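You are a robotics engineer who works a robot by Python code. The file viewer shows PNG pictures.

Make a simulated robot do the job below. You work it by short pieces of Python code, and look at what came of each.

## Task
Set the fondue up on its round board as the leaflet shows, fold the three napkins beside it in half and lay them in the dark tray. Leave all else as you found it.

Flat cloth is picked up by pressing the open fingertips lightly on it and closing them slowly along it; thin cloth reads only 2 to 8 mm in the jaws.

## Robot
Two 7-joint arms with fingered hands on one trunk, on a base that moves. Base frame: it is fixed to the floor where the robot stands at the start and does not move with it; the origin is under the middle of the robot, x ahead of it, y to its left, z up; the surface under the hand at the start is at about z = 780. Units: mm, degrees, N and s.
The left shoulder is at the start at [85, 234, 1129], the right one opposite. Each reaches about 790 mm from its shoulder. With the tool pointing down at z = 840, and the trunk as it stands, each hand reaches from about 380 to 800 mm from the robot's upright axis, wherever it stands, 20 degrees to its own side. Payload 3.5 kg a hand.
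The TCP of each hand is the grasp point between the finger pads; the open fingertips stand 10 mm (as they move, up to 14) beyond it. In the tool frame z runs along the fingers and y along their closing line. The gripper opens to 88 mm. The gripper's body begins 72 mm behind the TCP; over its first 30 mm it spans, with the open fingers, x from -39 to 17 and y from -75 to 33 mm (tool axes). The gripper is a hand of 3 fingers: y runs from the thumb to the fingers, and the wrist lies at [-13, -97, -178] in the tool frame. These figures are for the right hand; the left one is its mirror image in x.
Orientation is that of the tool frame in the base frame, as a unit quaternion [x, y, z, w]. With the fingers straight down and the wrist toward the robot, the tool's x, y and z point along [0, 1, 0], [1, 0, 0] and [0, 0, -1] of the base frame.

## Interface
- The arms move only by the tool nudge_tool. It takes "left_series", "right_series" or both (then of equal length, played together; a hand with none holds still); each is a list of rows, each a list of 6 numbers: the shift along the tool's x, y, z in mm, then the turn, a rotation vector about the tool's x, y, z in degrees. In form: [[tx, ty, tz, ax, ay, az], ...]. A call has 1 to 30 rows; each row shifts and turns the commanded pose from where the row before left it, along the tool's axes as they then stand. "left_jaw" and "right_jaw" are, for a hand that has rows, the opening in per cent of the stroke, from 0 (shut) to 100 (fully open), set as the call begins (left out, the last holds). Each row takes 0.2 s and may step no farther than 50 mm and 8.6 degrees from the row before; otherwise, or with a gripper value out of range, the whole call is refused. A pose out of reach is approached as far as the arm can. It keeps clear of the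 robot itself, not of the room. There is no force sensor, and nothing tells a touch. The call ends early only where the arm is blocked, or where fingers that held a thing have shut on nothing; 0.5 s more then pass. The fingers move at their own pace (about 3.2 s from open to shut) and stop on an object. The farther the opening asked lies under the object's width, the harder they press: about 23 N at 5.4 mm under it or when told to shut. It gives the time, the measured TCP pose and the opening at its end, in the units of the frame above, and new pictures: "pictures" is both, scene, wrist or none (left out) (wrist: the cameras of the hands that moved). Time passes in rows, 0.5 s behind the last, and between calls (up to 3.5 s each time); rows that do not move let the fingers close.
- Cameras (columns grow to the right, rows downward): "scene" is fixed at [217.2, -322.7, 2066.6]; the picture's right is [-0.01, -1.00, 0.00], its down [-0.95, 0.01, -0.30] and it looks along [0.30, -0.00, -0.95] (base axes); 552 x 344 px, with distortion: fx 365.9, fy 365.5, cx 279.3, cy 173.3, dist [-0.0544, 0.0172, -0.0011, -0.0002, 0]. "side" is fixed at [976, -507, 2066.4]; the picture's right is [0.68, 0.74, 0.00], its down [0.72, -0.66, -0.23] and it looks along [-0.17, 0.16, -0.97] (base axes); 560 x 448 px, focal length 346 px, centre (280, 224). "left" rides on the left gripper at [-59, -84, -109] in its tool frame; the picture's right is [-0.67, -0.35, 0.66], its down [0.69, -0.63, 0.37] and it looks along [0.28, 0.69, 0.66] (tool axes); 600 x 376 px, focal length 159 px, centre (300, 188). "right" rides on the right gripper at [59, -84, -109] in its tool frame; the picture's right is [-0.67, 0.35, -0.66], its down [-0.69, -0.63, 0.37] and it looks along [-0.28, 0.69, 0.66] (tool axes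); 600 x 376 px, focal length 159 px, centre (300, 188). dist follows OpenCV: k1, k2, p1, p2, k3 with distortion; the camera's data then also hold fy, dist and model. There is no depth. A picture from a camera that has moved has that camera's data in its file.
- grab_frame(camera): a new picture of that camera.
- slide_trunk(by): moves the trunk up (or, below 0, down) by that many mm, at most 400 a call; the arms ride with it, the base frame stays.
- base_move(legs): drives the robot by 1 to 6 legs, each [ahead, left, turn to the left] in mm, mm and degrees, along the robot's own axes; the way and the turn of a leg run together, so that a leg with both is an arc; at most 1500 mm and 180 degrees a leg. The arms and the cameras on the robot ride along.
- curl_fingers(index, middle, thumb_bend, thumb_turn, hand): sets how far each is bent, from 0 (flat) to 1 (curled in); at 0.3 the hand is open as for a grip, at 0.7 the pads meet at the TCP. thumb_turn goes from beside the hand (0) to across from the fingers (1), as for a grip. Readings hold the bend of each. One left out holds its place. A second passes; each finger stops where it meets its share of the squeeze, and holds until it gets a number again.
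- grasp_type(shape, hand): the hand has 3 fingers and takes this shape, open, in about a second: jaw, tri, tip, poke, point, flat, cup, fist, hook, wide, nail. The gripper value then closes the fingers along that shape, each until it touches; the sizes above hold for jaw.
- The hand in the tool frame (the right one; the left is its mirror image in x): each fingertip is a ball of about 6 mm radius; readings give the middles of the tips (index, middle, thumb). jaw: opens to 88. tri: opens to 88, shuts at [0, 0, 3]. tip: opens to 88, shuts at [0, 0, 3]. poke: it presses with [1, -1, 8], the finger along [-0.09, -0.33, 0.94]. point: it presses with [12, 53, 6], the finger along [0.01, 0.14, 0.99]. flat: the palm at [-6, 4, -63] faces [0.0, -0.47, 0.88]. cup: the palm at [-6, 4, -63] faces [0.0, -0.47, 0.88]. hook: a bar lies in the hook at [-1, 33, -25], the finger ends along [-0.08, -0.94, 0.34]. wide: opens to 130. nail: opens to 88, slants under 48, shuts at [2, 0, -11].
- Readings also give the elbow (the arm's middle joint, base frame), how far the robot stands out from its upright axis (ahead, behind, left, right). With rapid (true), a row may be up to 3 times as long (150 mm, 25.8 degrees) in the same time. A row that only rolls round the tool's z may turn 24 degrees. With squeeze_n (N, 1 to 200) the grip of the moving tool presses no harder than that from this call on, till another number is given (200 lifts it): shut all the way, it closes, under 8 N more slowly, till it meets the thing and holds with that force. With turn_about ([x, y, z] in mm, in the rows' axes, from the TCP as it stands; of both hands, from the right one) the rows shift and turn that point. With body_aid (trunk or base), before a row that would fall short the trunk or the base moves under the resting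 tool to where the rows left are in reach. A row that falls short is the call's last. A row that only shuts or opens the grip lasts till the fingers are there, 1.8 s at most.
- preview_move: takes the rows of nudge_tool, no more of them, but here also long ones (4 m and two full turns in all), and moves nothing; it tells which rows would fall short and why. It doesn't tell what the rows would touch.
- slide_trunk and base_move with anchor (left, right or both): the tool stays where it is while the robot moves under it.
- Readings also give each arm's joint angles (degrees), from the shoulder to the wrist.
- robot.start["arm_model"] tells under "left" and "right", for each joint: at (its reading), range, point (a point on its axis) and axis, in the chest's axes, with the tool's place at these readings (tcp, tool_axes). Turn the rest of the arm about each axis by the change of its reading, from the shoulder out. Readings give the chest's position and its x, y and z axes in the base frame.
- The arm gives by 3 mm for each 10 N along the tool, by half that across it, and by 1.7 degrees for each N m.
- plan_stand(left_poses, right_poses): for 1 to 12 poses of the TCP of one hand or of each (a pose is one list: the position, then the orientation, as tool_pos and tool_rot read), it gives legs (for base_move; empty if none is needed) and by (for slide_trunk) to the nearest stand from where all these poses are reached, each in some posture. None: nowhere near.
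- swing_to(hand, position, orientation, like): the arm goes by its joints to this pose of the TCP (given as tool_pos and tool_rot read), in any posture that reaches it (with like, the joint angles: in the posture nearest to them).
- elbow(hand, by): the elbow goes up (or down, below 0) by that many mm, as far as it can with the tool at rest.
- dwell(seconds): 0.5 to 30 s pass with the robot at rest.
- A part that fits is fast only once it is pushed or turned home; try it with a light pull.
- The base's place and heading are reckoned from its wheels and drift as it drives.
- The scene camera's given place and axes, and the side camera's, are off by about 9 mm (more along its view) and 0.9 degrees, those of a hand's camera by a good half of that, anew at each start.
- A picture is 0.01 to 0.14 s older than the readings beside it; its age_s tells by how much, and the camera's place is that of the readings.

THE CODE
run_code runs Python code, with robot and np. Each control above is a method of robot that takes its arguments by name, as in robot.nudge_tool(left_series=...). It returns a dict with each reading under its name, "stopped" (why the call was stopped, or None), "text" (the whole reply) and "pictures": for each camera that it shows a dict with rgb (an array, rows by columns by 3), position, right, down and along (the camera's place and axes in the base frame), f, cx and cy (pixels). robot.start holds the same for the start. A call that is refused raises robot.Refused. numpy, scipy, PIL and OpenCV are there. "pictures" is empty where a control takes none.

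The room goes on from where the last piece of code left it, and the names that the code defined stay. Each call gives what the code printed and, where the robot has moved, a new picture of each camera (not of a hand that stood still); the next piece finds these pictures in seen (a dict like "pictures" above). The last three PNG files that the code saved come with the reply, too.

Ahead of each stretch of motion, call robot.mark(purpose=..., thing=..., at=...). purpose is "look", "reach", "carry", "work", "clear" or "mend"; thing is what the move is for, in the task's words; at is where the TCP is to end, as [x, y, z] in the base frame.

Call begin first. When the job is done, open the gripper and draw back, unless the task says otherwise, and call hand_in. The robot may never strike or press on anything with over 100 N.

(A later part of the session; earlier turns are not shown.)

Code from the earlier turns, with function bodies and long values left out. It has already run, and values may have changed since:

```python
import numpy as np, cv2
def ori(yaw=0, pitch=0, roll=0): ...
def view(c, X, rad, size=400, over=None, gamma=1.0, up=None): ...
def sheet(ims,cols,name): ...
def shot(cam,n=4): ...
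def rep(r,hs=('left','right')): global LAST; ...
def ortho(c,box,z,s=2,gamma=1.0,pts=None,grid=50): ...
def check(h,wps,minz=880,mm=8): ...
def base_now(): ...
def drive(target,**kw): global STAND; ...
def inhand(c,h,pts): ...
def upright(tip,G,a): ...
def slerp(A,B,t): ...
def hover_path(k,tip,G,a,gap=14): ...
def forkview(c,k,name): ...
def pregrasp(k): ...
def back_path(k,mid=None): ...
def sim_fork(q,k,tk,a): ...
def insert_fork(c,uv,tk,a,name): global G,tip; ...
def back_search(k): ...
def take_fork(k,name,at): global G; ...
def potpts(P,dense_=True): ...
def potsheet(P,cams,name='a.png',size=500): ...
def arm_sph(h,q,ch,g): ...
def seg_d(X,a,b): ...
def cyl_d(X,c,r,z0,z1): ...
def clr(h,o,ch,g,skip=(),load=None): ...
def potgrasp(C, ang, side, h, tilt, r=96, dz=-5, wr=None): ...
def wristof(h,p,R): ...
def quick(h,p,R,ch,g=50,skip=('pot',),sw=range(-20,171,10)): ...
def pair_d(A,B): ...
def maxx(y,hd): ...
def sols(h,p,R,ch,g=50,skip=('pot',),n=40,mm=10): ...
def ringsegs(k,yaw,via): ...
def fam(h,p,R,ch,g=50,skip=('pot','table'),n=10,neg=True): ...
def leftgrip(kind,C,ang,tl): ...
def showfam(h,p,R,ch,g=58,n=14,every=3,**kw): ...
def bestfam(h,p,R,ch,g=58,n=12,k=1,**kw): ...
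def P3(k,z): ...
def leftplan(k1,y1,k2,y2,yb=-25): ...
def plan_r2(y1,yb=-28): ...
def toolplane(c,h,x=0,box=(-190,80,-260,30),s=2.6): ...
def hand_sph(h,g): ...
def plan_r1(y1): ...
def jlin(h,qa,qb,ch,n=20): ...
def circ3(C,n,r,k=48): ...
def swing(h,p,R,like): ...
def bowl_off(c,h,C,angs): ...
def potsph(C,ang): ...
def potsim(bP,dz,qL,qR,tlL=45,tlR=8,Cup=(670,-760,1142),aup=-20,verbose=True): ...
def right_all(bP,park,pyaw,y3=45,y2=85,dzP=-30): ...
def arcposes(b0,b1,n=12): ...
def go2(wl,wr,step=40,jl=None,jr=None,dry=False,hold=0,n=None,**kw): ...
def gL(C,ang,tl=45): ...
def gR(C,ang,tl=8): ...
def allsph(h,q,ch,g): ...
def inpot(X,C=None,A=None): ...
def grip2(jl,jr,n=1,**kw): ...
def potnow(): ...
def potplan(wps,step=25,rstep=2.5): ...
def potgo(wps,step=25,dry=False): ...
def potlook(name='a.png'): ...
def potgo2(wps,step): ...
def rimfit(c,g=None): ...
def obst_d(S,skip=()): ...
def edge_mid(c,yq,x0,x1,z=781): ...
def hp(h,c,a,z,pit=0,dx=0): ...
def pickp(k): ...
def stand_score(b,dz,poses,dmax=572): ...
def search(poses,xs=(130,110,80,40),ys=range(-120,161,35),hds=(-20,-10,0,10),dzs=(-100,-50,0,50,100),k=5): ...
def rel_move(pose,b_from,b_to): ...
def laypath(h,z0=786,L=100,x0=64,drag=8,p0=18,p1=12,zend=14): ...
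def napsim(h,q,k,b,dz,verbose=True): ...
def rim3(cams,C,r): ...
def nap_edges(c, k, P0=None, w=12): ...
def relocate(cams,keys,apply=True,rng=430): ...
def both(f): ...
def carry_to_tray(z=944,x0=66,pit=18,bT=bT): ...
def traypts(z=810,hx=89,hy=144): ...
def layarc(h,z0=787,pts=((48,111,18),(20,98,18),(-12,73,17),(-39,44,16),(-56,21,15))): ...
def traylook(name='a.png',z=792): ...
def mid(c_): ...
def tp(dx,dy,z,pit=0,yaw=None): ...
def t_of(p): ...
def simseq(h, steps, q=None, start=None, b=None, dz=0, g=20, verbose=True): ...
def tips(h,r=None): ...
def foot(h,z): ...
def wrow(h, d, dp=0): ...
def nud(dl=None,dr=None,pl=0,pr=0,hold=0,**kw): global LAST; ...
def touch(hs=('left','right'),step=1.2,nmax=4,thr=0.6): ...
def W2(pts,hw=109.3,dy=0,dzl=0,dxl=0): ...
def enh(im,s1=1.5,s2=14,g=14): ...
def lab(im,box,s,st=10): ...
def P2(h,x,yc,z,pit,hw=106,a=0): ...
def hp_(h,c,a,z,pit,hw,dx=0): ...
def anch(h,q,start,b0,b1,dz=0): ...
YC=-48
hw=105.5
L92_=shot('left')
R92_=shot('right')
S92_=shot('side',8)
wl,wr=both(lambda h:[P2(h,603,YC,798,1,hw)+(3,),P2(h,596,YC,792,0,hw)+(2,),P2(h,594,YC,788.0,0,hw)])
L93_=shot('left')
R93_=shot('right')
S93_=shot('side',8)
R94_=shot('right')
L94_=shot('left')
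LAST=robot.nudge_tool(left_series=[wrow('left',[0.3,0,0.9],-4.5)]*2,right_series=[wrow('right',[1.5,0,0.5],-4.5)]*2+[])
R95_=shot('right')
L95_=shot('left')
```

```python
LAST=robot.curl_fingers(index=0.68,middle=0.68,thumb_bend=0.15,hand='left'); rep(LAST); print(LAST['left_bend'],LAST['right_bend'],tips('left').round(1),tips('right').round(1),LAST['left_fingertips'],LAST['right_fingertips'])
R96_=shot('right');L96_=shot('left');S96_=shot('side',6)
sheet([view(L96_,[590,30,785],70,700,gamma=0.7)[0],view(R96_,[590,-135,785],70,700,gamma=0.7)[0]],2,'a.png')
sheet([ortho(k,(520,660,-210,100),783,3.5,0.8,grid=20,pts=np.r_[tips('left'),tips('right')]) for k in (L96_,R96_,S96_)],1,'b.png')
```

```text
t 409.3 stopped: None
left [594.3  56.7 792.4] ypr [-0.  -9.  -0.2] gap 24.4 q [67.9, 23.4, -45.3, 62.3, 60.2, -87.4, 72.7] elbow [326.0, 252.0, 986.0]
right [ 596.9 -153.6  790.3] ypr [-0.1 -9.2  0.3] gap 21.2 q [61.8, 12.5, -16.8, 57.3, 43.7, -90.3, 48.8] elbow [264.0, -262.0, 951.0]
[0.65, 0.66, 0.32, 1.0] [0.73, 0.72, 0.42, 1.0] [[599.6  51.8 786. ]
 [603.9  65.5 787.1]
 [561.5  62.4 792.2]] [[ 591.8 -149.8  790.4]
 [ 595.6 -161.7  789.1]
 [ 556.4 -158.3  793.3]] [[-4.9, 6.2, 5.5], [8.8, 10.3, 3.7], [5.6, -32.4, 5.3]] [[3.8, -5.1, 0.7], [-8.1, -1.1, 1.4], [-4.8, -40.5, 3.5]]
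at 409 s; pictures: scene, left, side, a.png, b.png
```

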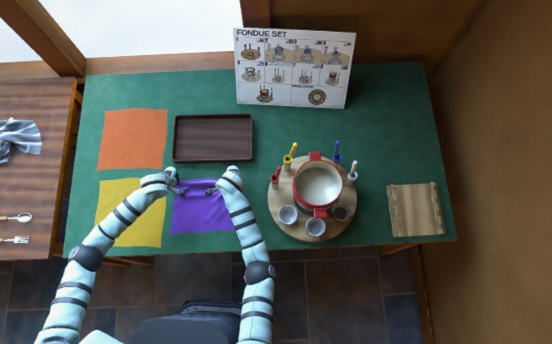

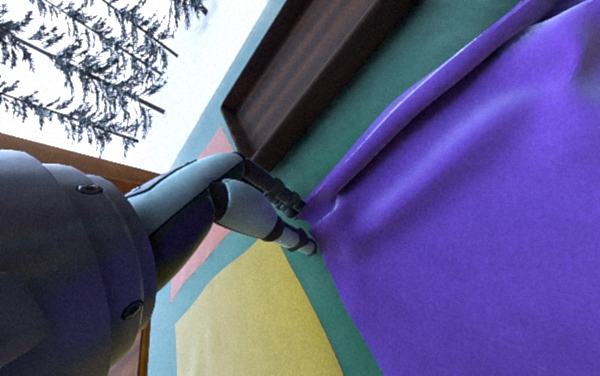

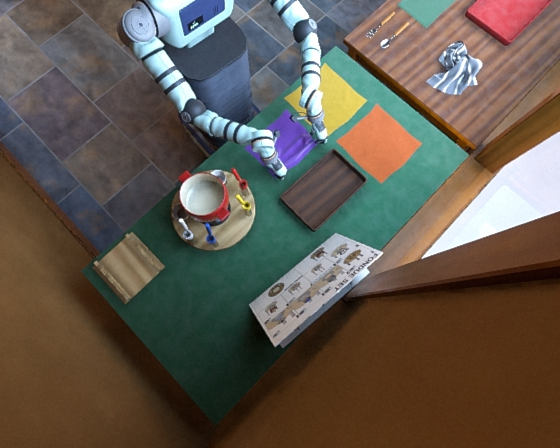

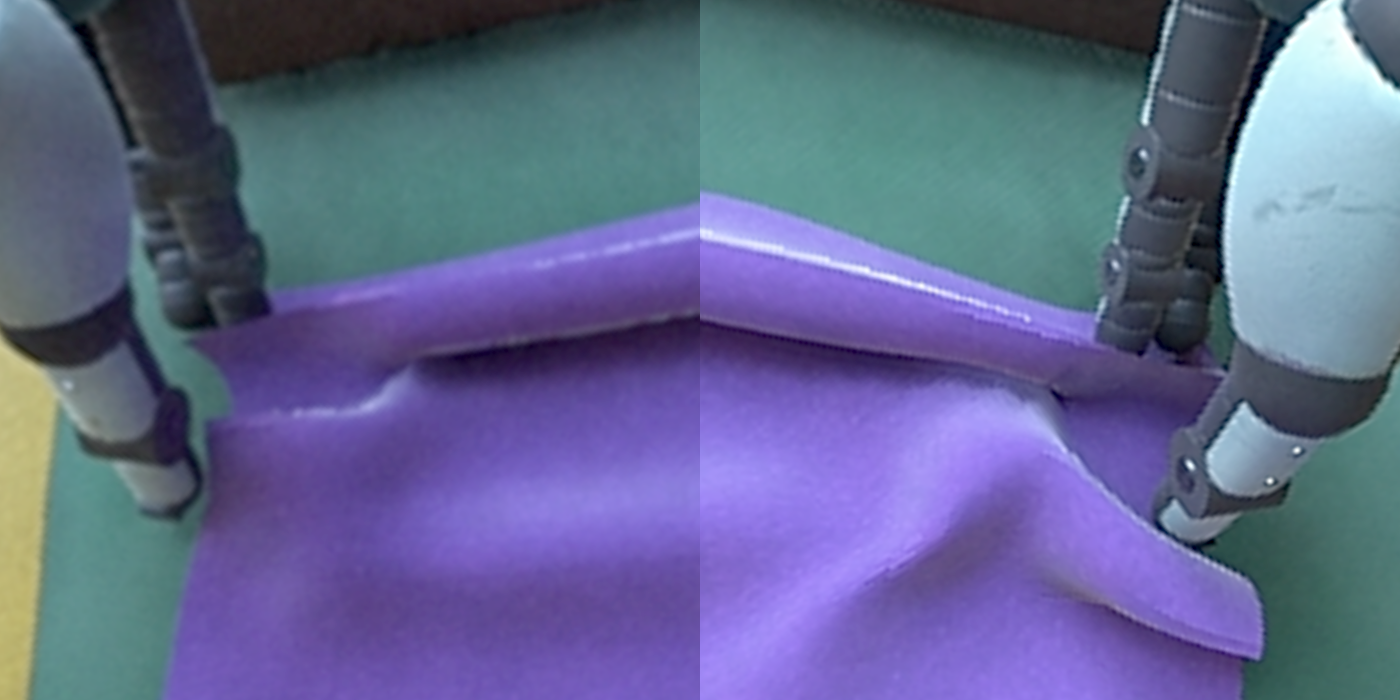

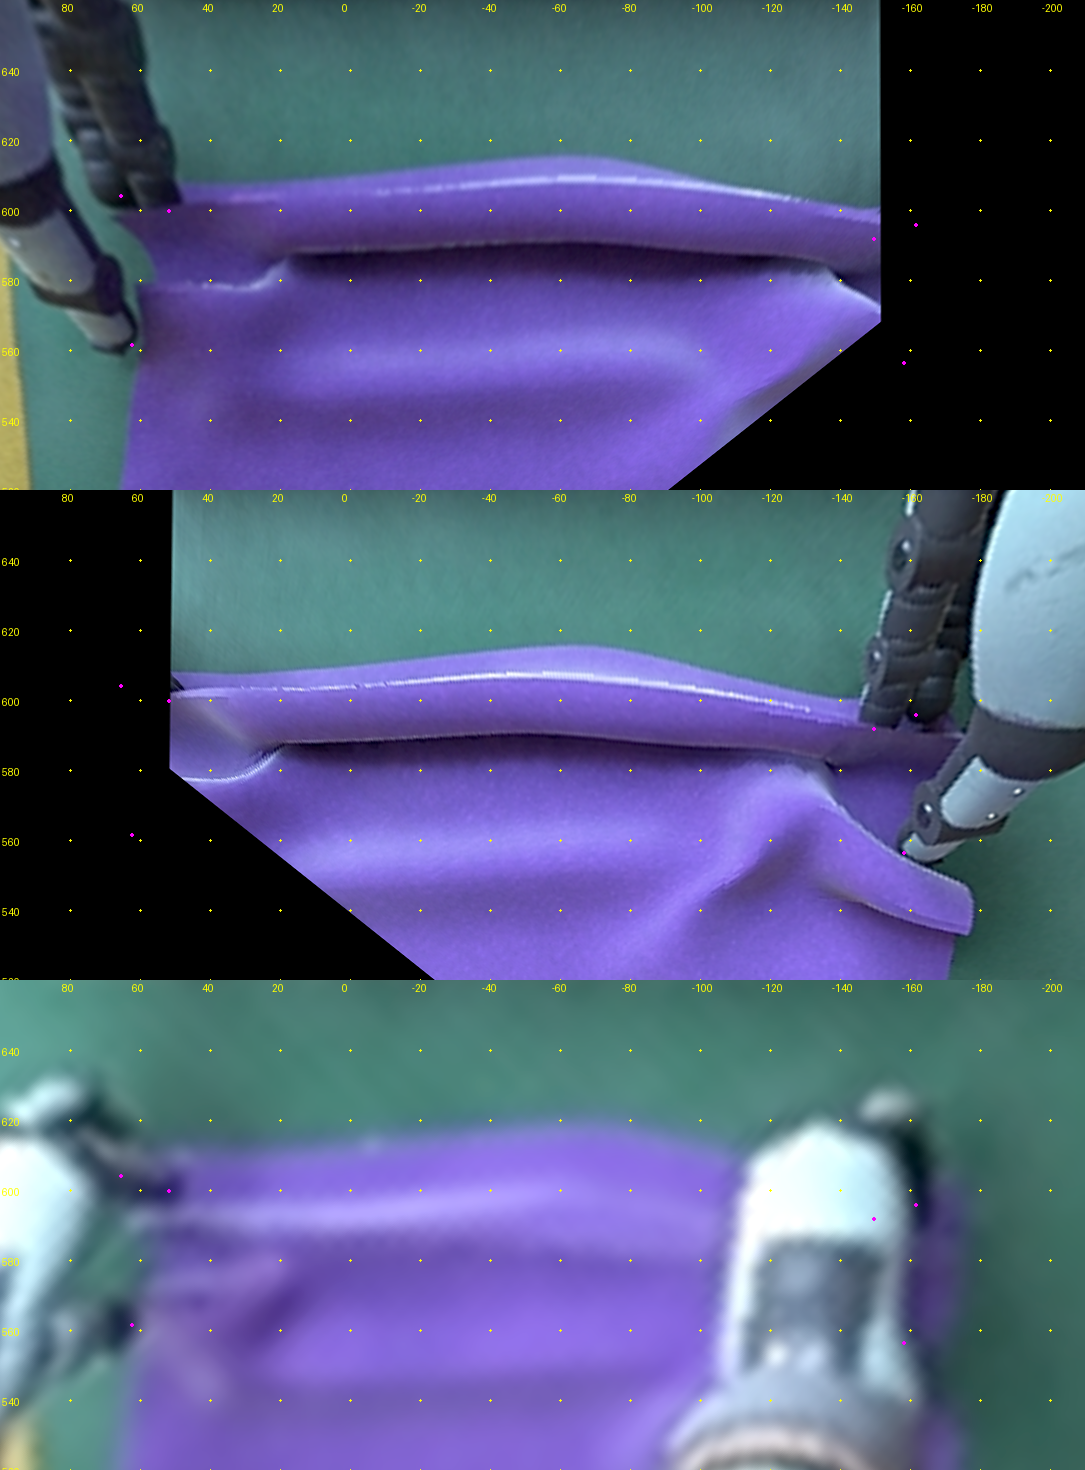

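```python
LAST=robot.nudge_tool(right_series=[wrow('right',[2.5,0,-2.0]),wrow('right',[0.5,0,-1.8])]); print(tips('right').round(1))
b=base_now(); r=drive((b[0]+40,b[1],b[2])); print(tips('left').round(1),tips('right').round(1))
R97_=shot('right');L97_=shot('left');S97_=shot('side',6)
sheet([view(L97_,[620,20,785],90,700,gamma=0.7)[0],view(R97_,[620,-125,785],90,700,gamma=0.7)[0]],2,'a.png')
sheet([ortho(k,(540,690,-210,100),783,3.5,0.8,grid=20,pts=np.r_[tips('left'),tips('right')]) for k in (L97_,R97_,S97_)],1,'b.png')
```

```text
[[ 594.5 -150.2  786.7]
 [ 598.3 -162.1  785.4]
 [ 559.1 -158.7  789.6]]
t 412.6 stopped: None
left [633.4  57.  791.9] ypr [ 0.  -9.  -0.2] gap 52.5 q [67.9, 23.4, -45.3, 62.3, 60.1, -87.4, 72.7] elbow [365.0, 250.0, 985.0]
right [ 638.6 -154.   786.3] ypr [-0.1 -9.2  0.3] gap 20.6 q [62.2, 12.4, -17.1, 55.5, 43.3, -88.7, 48.0] elbow [305.0, -262.0, 953.0]
base [-8.7, 0.9, -4.6] [-24.5  -5.2  -2.9]
[[640.2  52.1 787.9]
 [640.8  67.3 786.2]
 [576.6  66.6 804.8]] [[ 633.5 -150.2  786.4]
 [ 636.6 -163.8  785.5]
 [ 598.1 -158.8  789.3]]
at 413 s; pictures: scene, right, left, side, a.png, b.png
```

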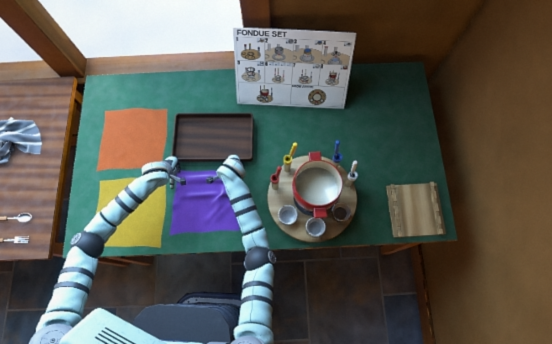

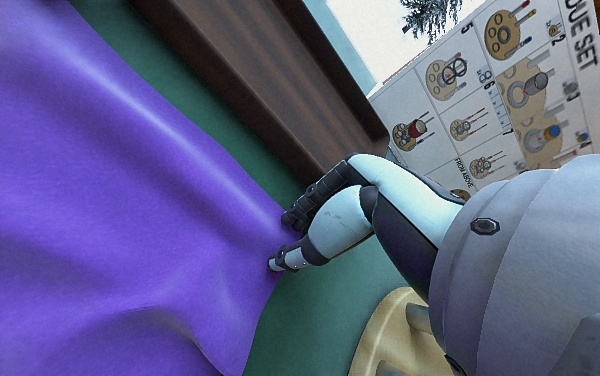

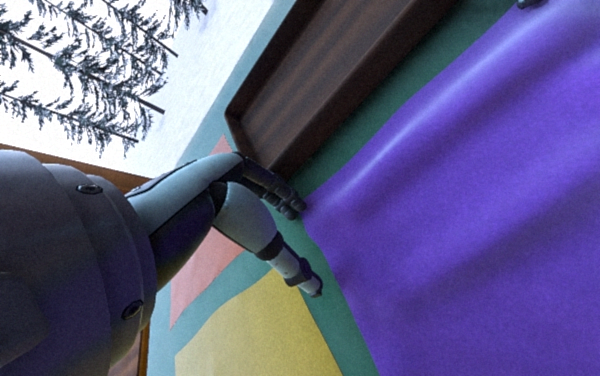

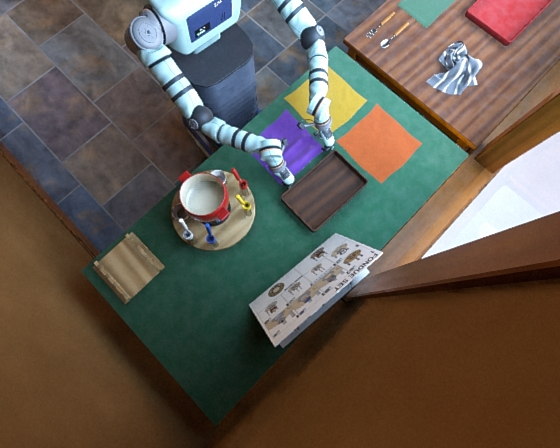

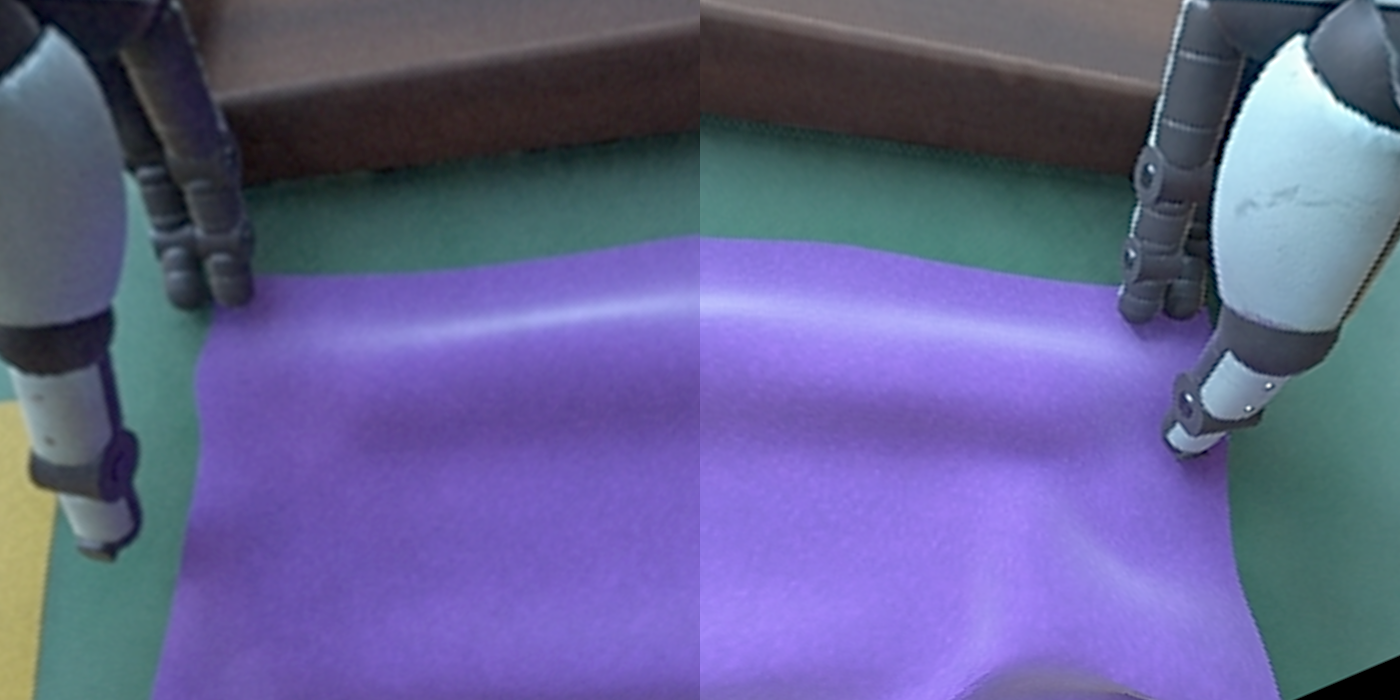

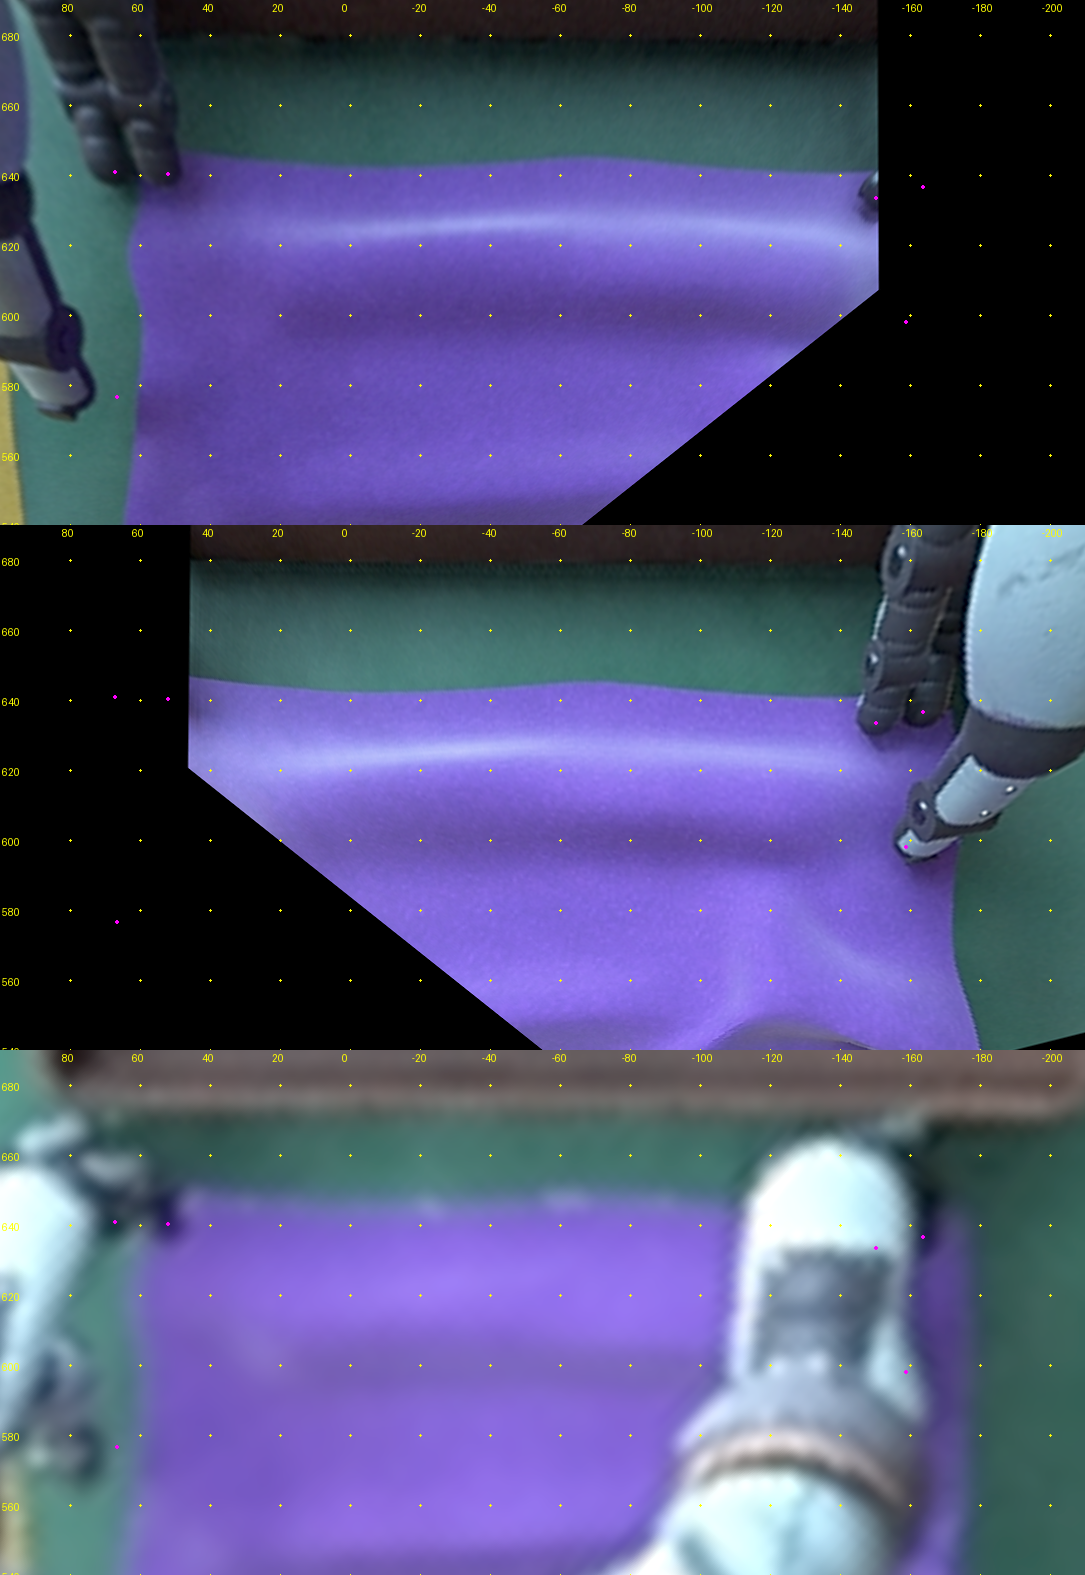

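```python
C97_=shot('scene',8); S97_=shot('side',8)
sheet([ortho(k,(370,700,-220,120),782,2.4,0.8,grid=25) for k in (L97_,R97_,C97_,S97_)],2,'a.png')
```

```text
at 413 s; pictures: a.png
```

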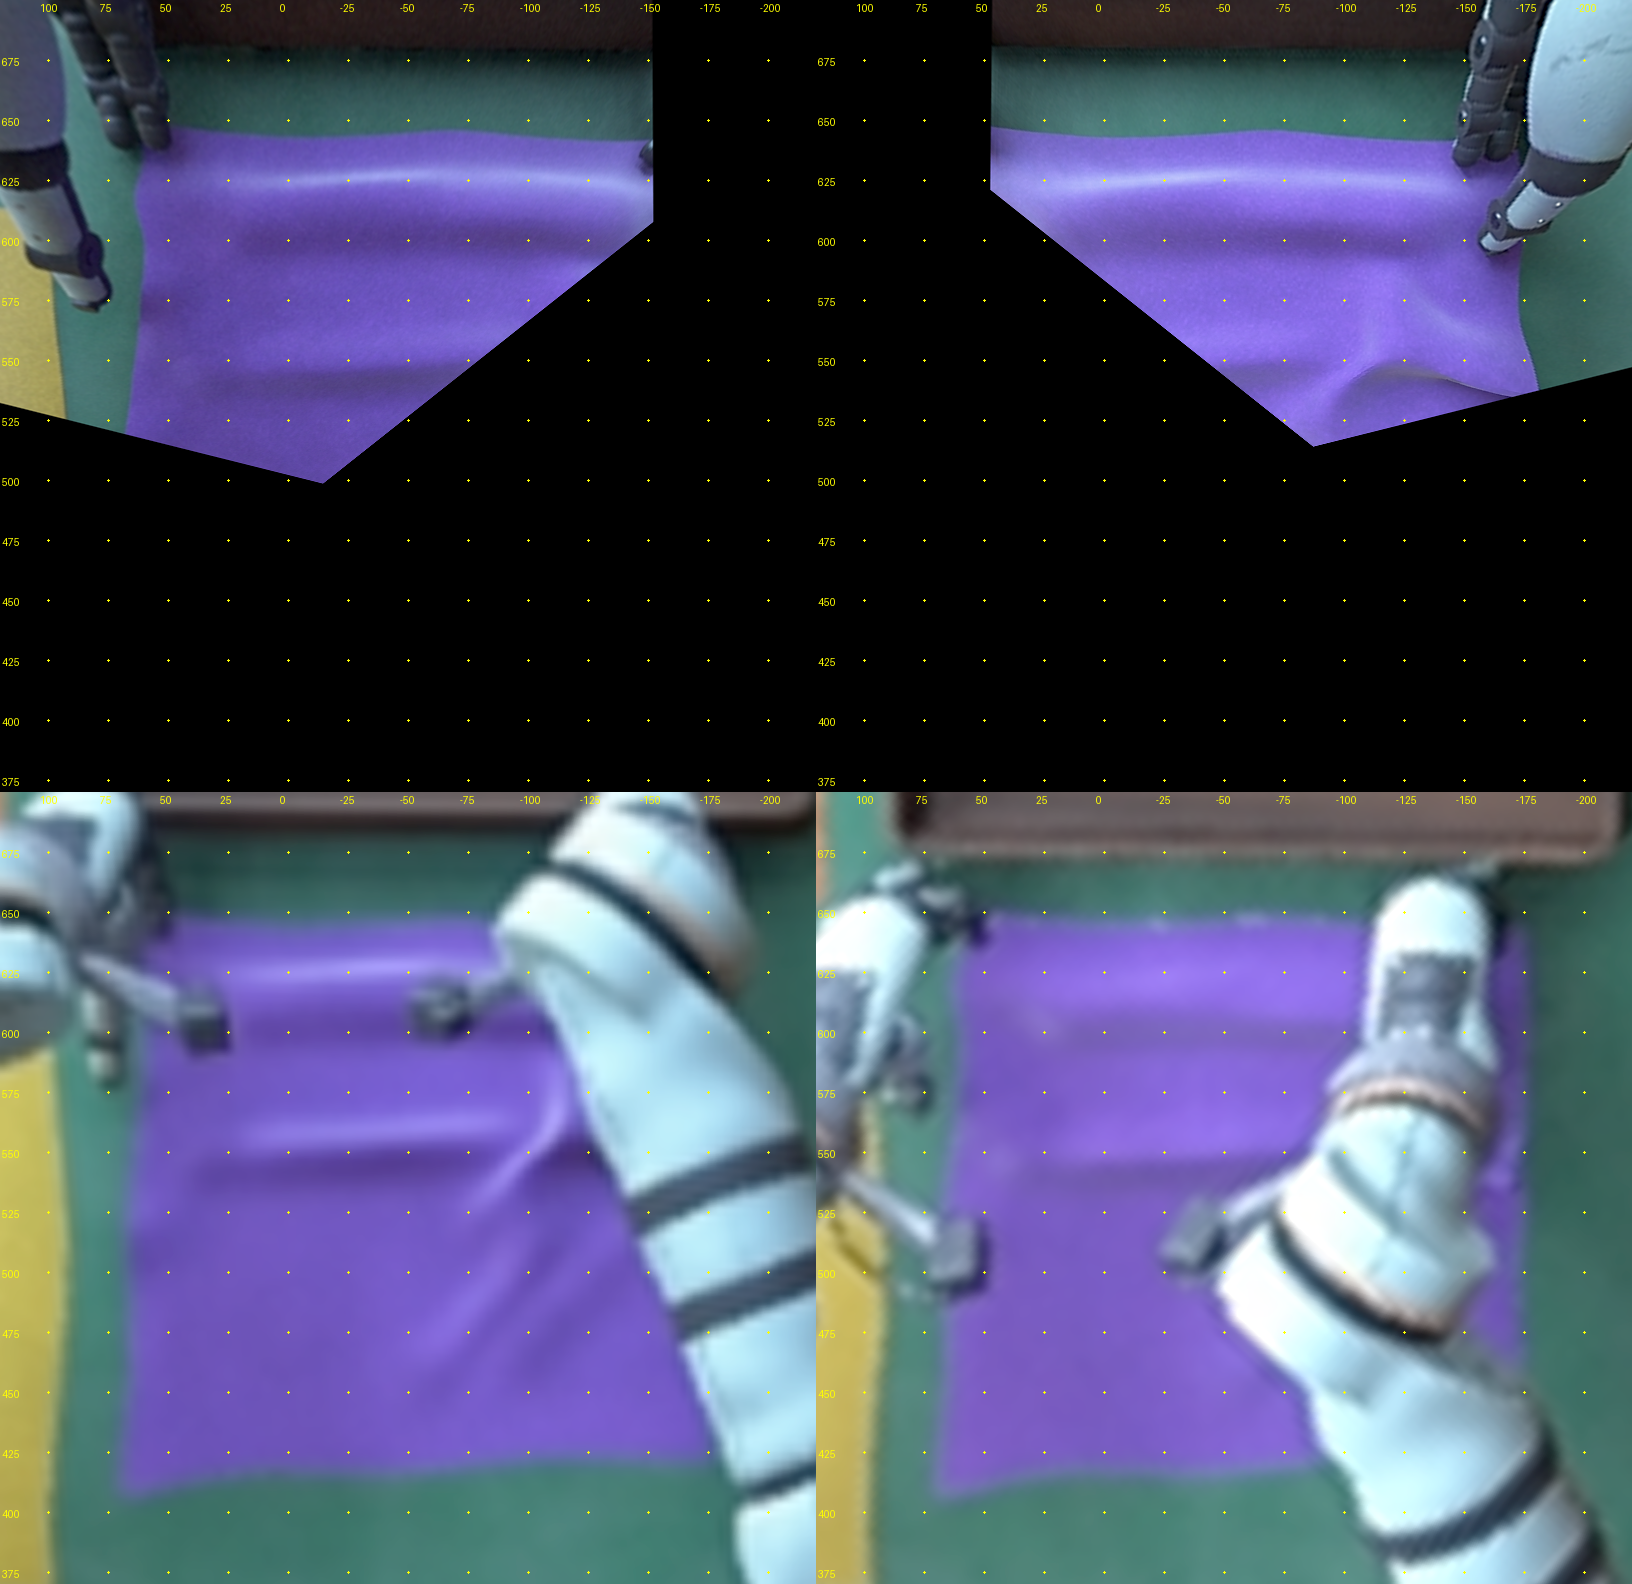

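```python
robot.mark(purpose='reach',thing='purple napkin',at=[527,51,790])
wl=[(np.array([630,57,812.]),ori(0,-7),8),(np.array([570,54,850.]),ori(0,-2),20),(np.array([527,51,850.]),ori(0,0.8))]; wr=[(np.array([635,-154,808.]),ori(0,-7),8),(np.array([575,-160,850.]),ori(0,-2),20),(np.array([532,-164,850.]),ori(0,0.8))]
print(check('left',wl),check('right',wr))
r=go2(wl,wr,step=22,jl=35,jr=35,hold=1); print(LAST['left_fingertips'],LAST['right_fingertips'],LAST['left_bend'])
R98_=shot('right');L98_=shot('left');S98_=shot('side',6);C98_=shot('scene',6)
sheet([ortho(k,(390,680,-210,100),782,2.7,0.8,grid=25) for k in (L98_,R98_,C98_,S98_)],2,'a.png')
```

```text
model: q [58, 31, -45, 105, 61, -116, 104] elb [338, 308, 954] | elb min z 953 y 253..308 | marg [102, 47, 102, 39, 102, 48, 68] | min|j6| 89
model: q [41, 15, -14, 105, 48, -114, 61] elb [224, -297, 875] | elb min z 875 y -297..-264 | marg [107, 36, 130, 39, 116, 50, 111] | min|j6| 89
True False
t 415.2 stopped: None
left [527.   50.2 850.3] ypr [0.1 0.8 0. ] gap 35.4 q [57.3, 32.2, -45.4, 105.3, 60.6, -113.8, 101.5] elbow [335.0, 312.0, 955.0]
right [ 531.4 -164.   850.2] ypr [-0.3  0.5  0.2] gap 34.5 q [41.1, 13.1, -13.2, 104.6, 45.7, -115.7, 62.4] elbow [223.0, -289.0, 873.0]
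[[-4.9, 22.8, 3.7], [9.1, 23.1, 2.7], [0.0, -24.9, 3.0]] [[5.7, 23.4, 4.3], [-9.3, 24.1, 2.7], [0.8, -24.8, 3.6]] [0.54, 0.55, 0.54, 1.0]
at 415 s; pictures: scene, right, left, side, a.png
```

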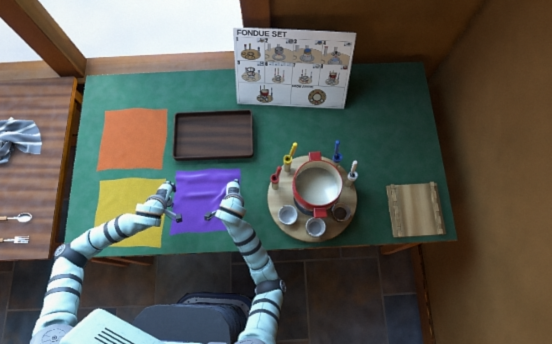

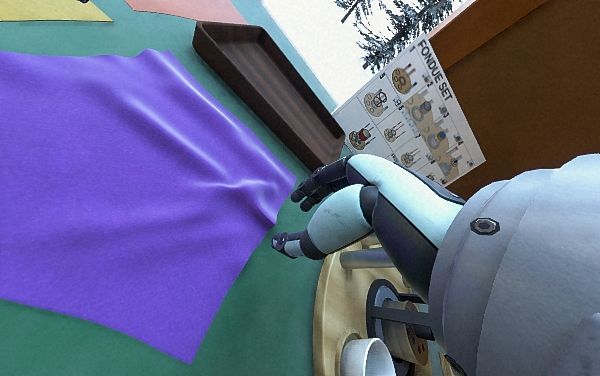

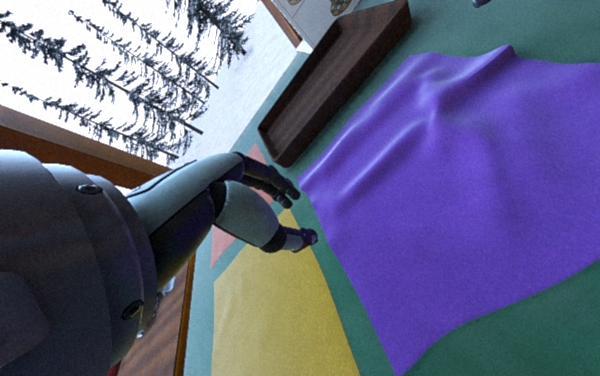

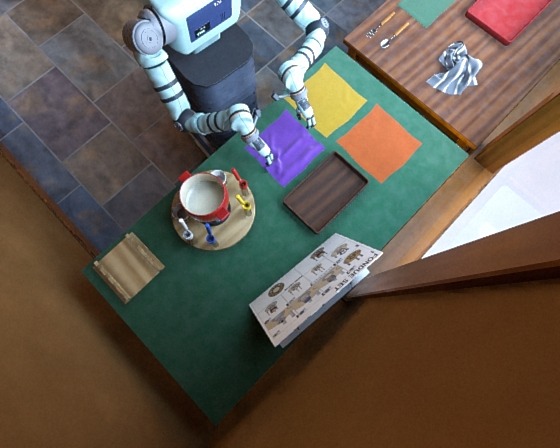

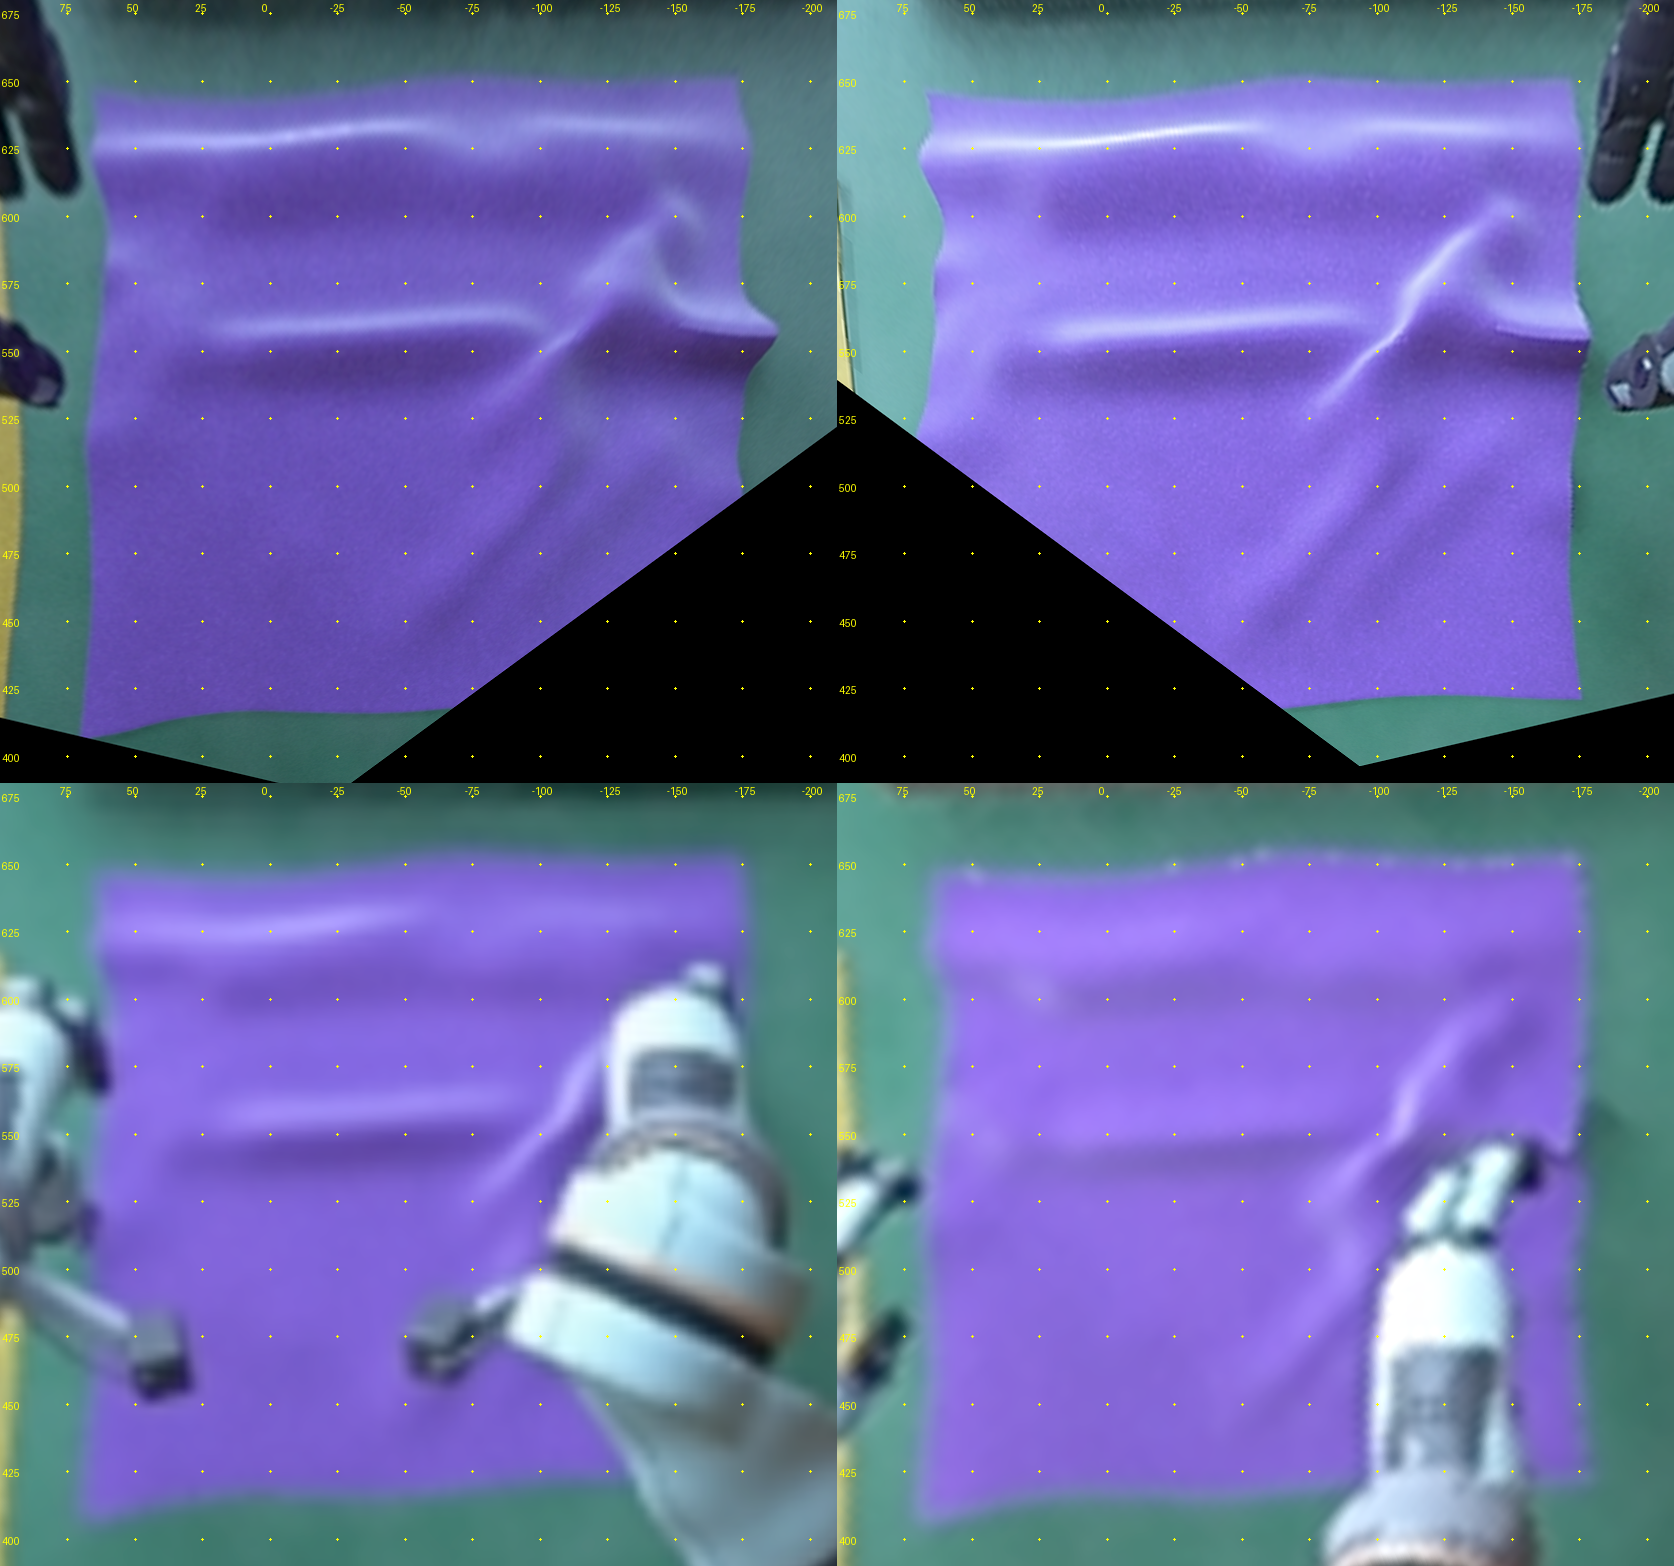

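```python
wl=[(np.array([531,52,803.]),ori(0,0.8),5),(np.array([531,52,787.6]),ori(0,0.8))]; wr=[(np.array([537.5,-160,803.]),ori(0,0.8),5),(np.array([537.5,-160,787.6]),ori(0,0.8))]
r=go2(wl,wr,step=14,jl=39,jr=None); print(tips('left').round(1),tips('right').round(1))
r=grip2(0,0,n=7,squeeze_n=7)
R99_=shot('right');L99_=shot('left');S99_=shot('side',6);C99_=shot('scene',6)
sheet([ortho(k,(390,680,-210,100),782,2.7,0.8,grid=25) for k in (L99_,R99_,C99_,S99_)],2,'a.png')
sheet([view(L99_,[530,10,790],90,700,gamma=0.7)[0],view(R99_,[535,-120,790],90,700,gamma=0.7)[0]],2,'b.png')
```

```text
t 416.8 stopped: None
left [530.1  51.7 790.6] ypr [-0.   0.6  0. ] gap 38.6 q [53.4, 31.2, -49.5, 99.4, 50.3, -101.6, 96.8] elbow [321.0, 313.0, 936.0]
right [ 537.  -159.8  790.1] ypr [0.2 1.1 0.1] gap 34.8 q [37.9, 16.0, -19.4, 97.9, 38.3, -99.3, 58.7] elbow [207.0, -304.0, 866.0]
[[554.7  46.3 788. ]
 [555.2  60.4 787.5]
 [504.2  51.7 788.7]] [[ 560.4 -154.   786.2]
 [ 561.2 -169.   787.8]
 [ 513.1 -159.9  786.3]]
t 420.3 stopped: None
left [530.4  51.7 790.3] ypr [-0.   0.8  0. ] gap 1.2 q [53.4, 31.2, -49.5, 99.3, 50.2, -101.5, 96.7] elbow [321.0, 313.0, 935.0]
right [ 537.4 -159.8  790.7] ypr [0.2 1.1 0.2] gap 0.0 q [37.9, 16.0, -19.3, 97.9, 38.3, -99.2, 58.7] elbow [207.0, -304.0, 866.0]
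[[-5.0, -0.9, 2.0], [9.6, -3.2, 2.8], [-0.1, -12.4, 2.0]] [[5.8, -3.3, 2.1], [-8.8, 0.8, 4.0], [-2.5, -15.9, 2.6]]
at 420 s; pictures: scene, right, left, side, a.png, b.png
```

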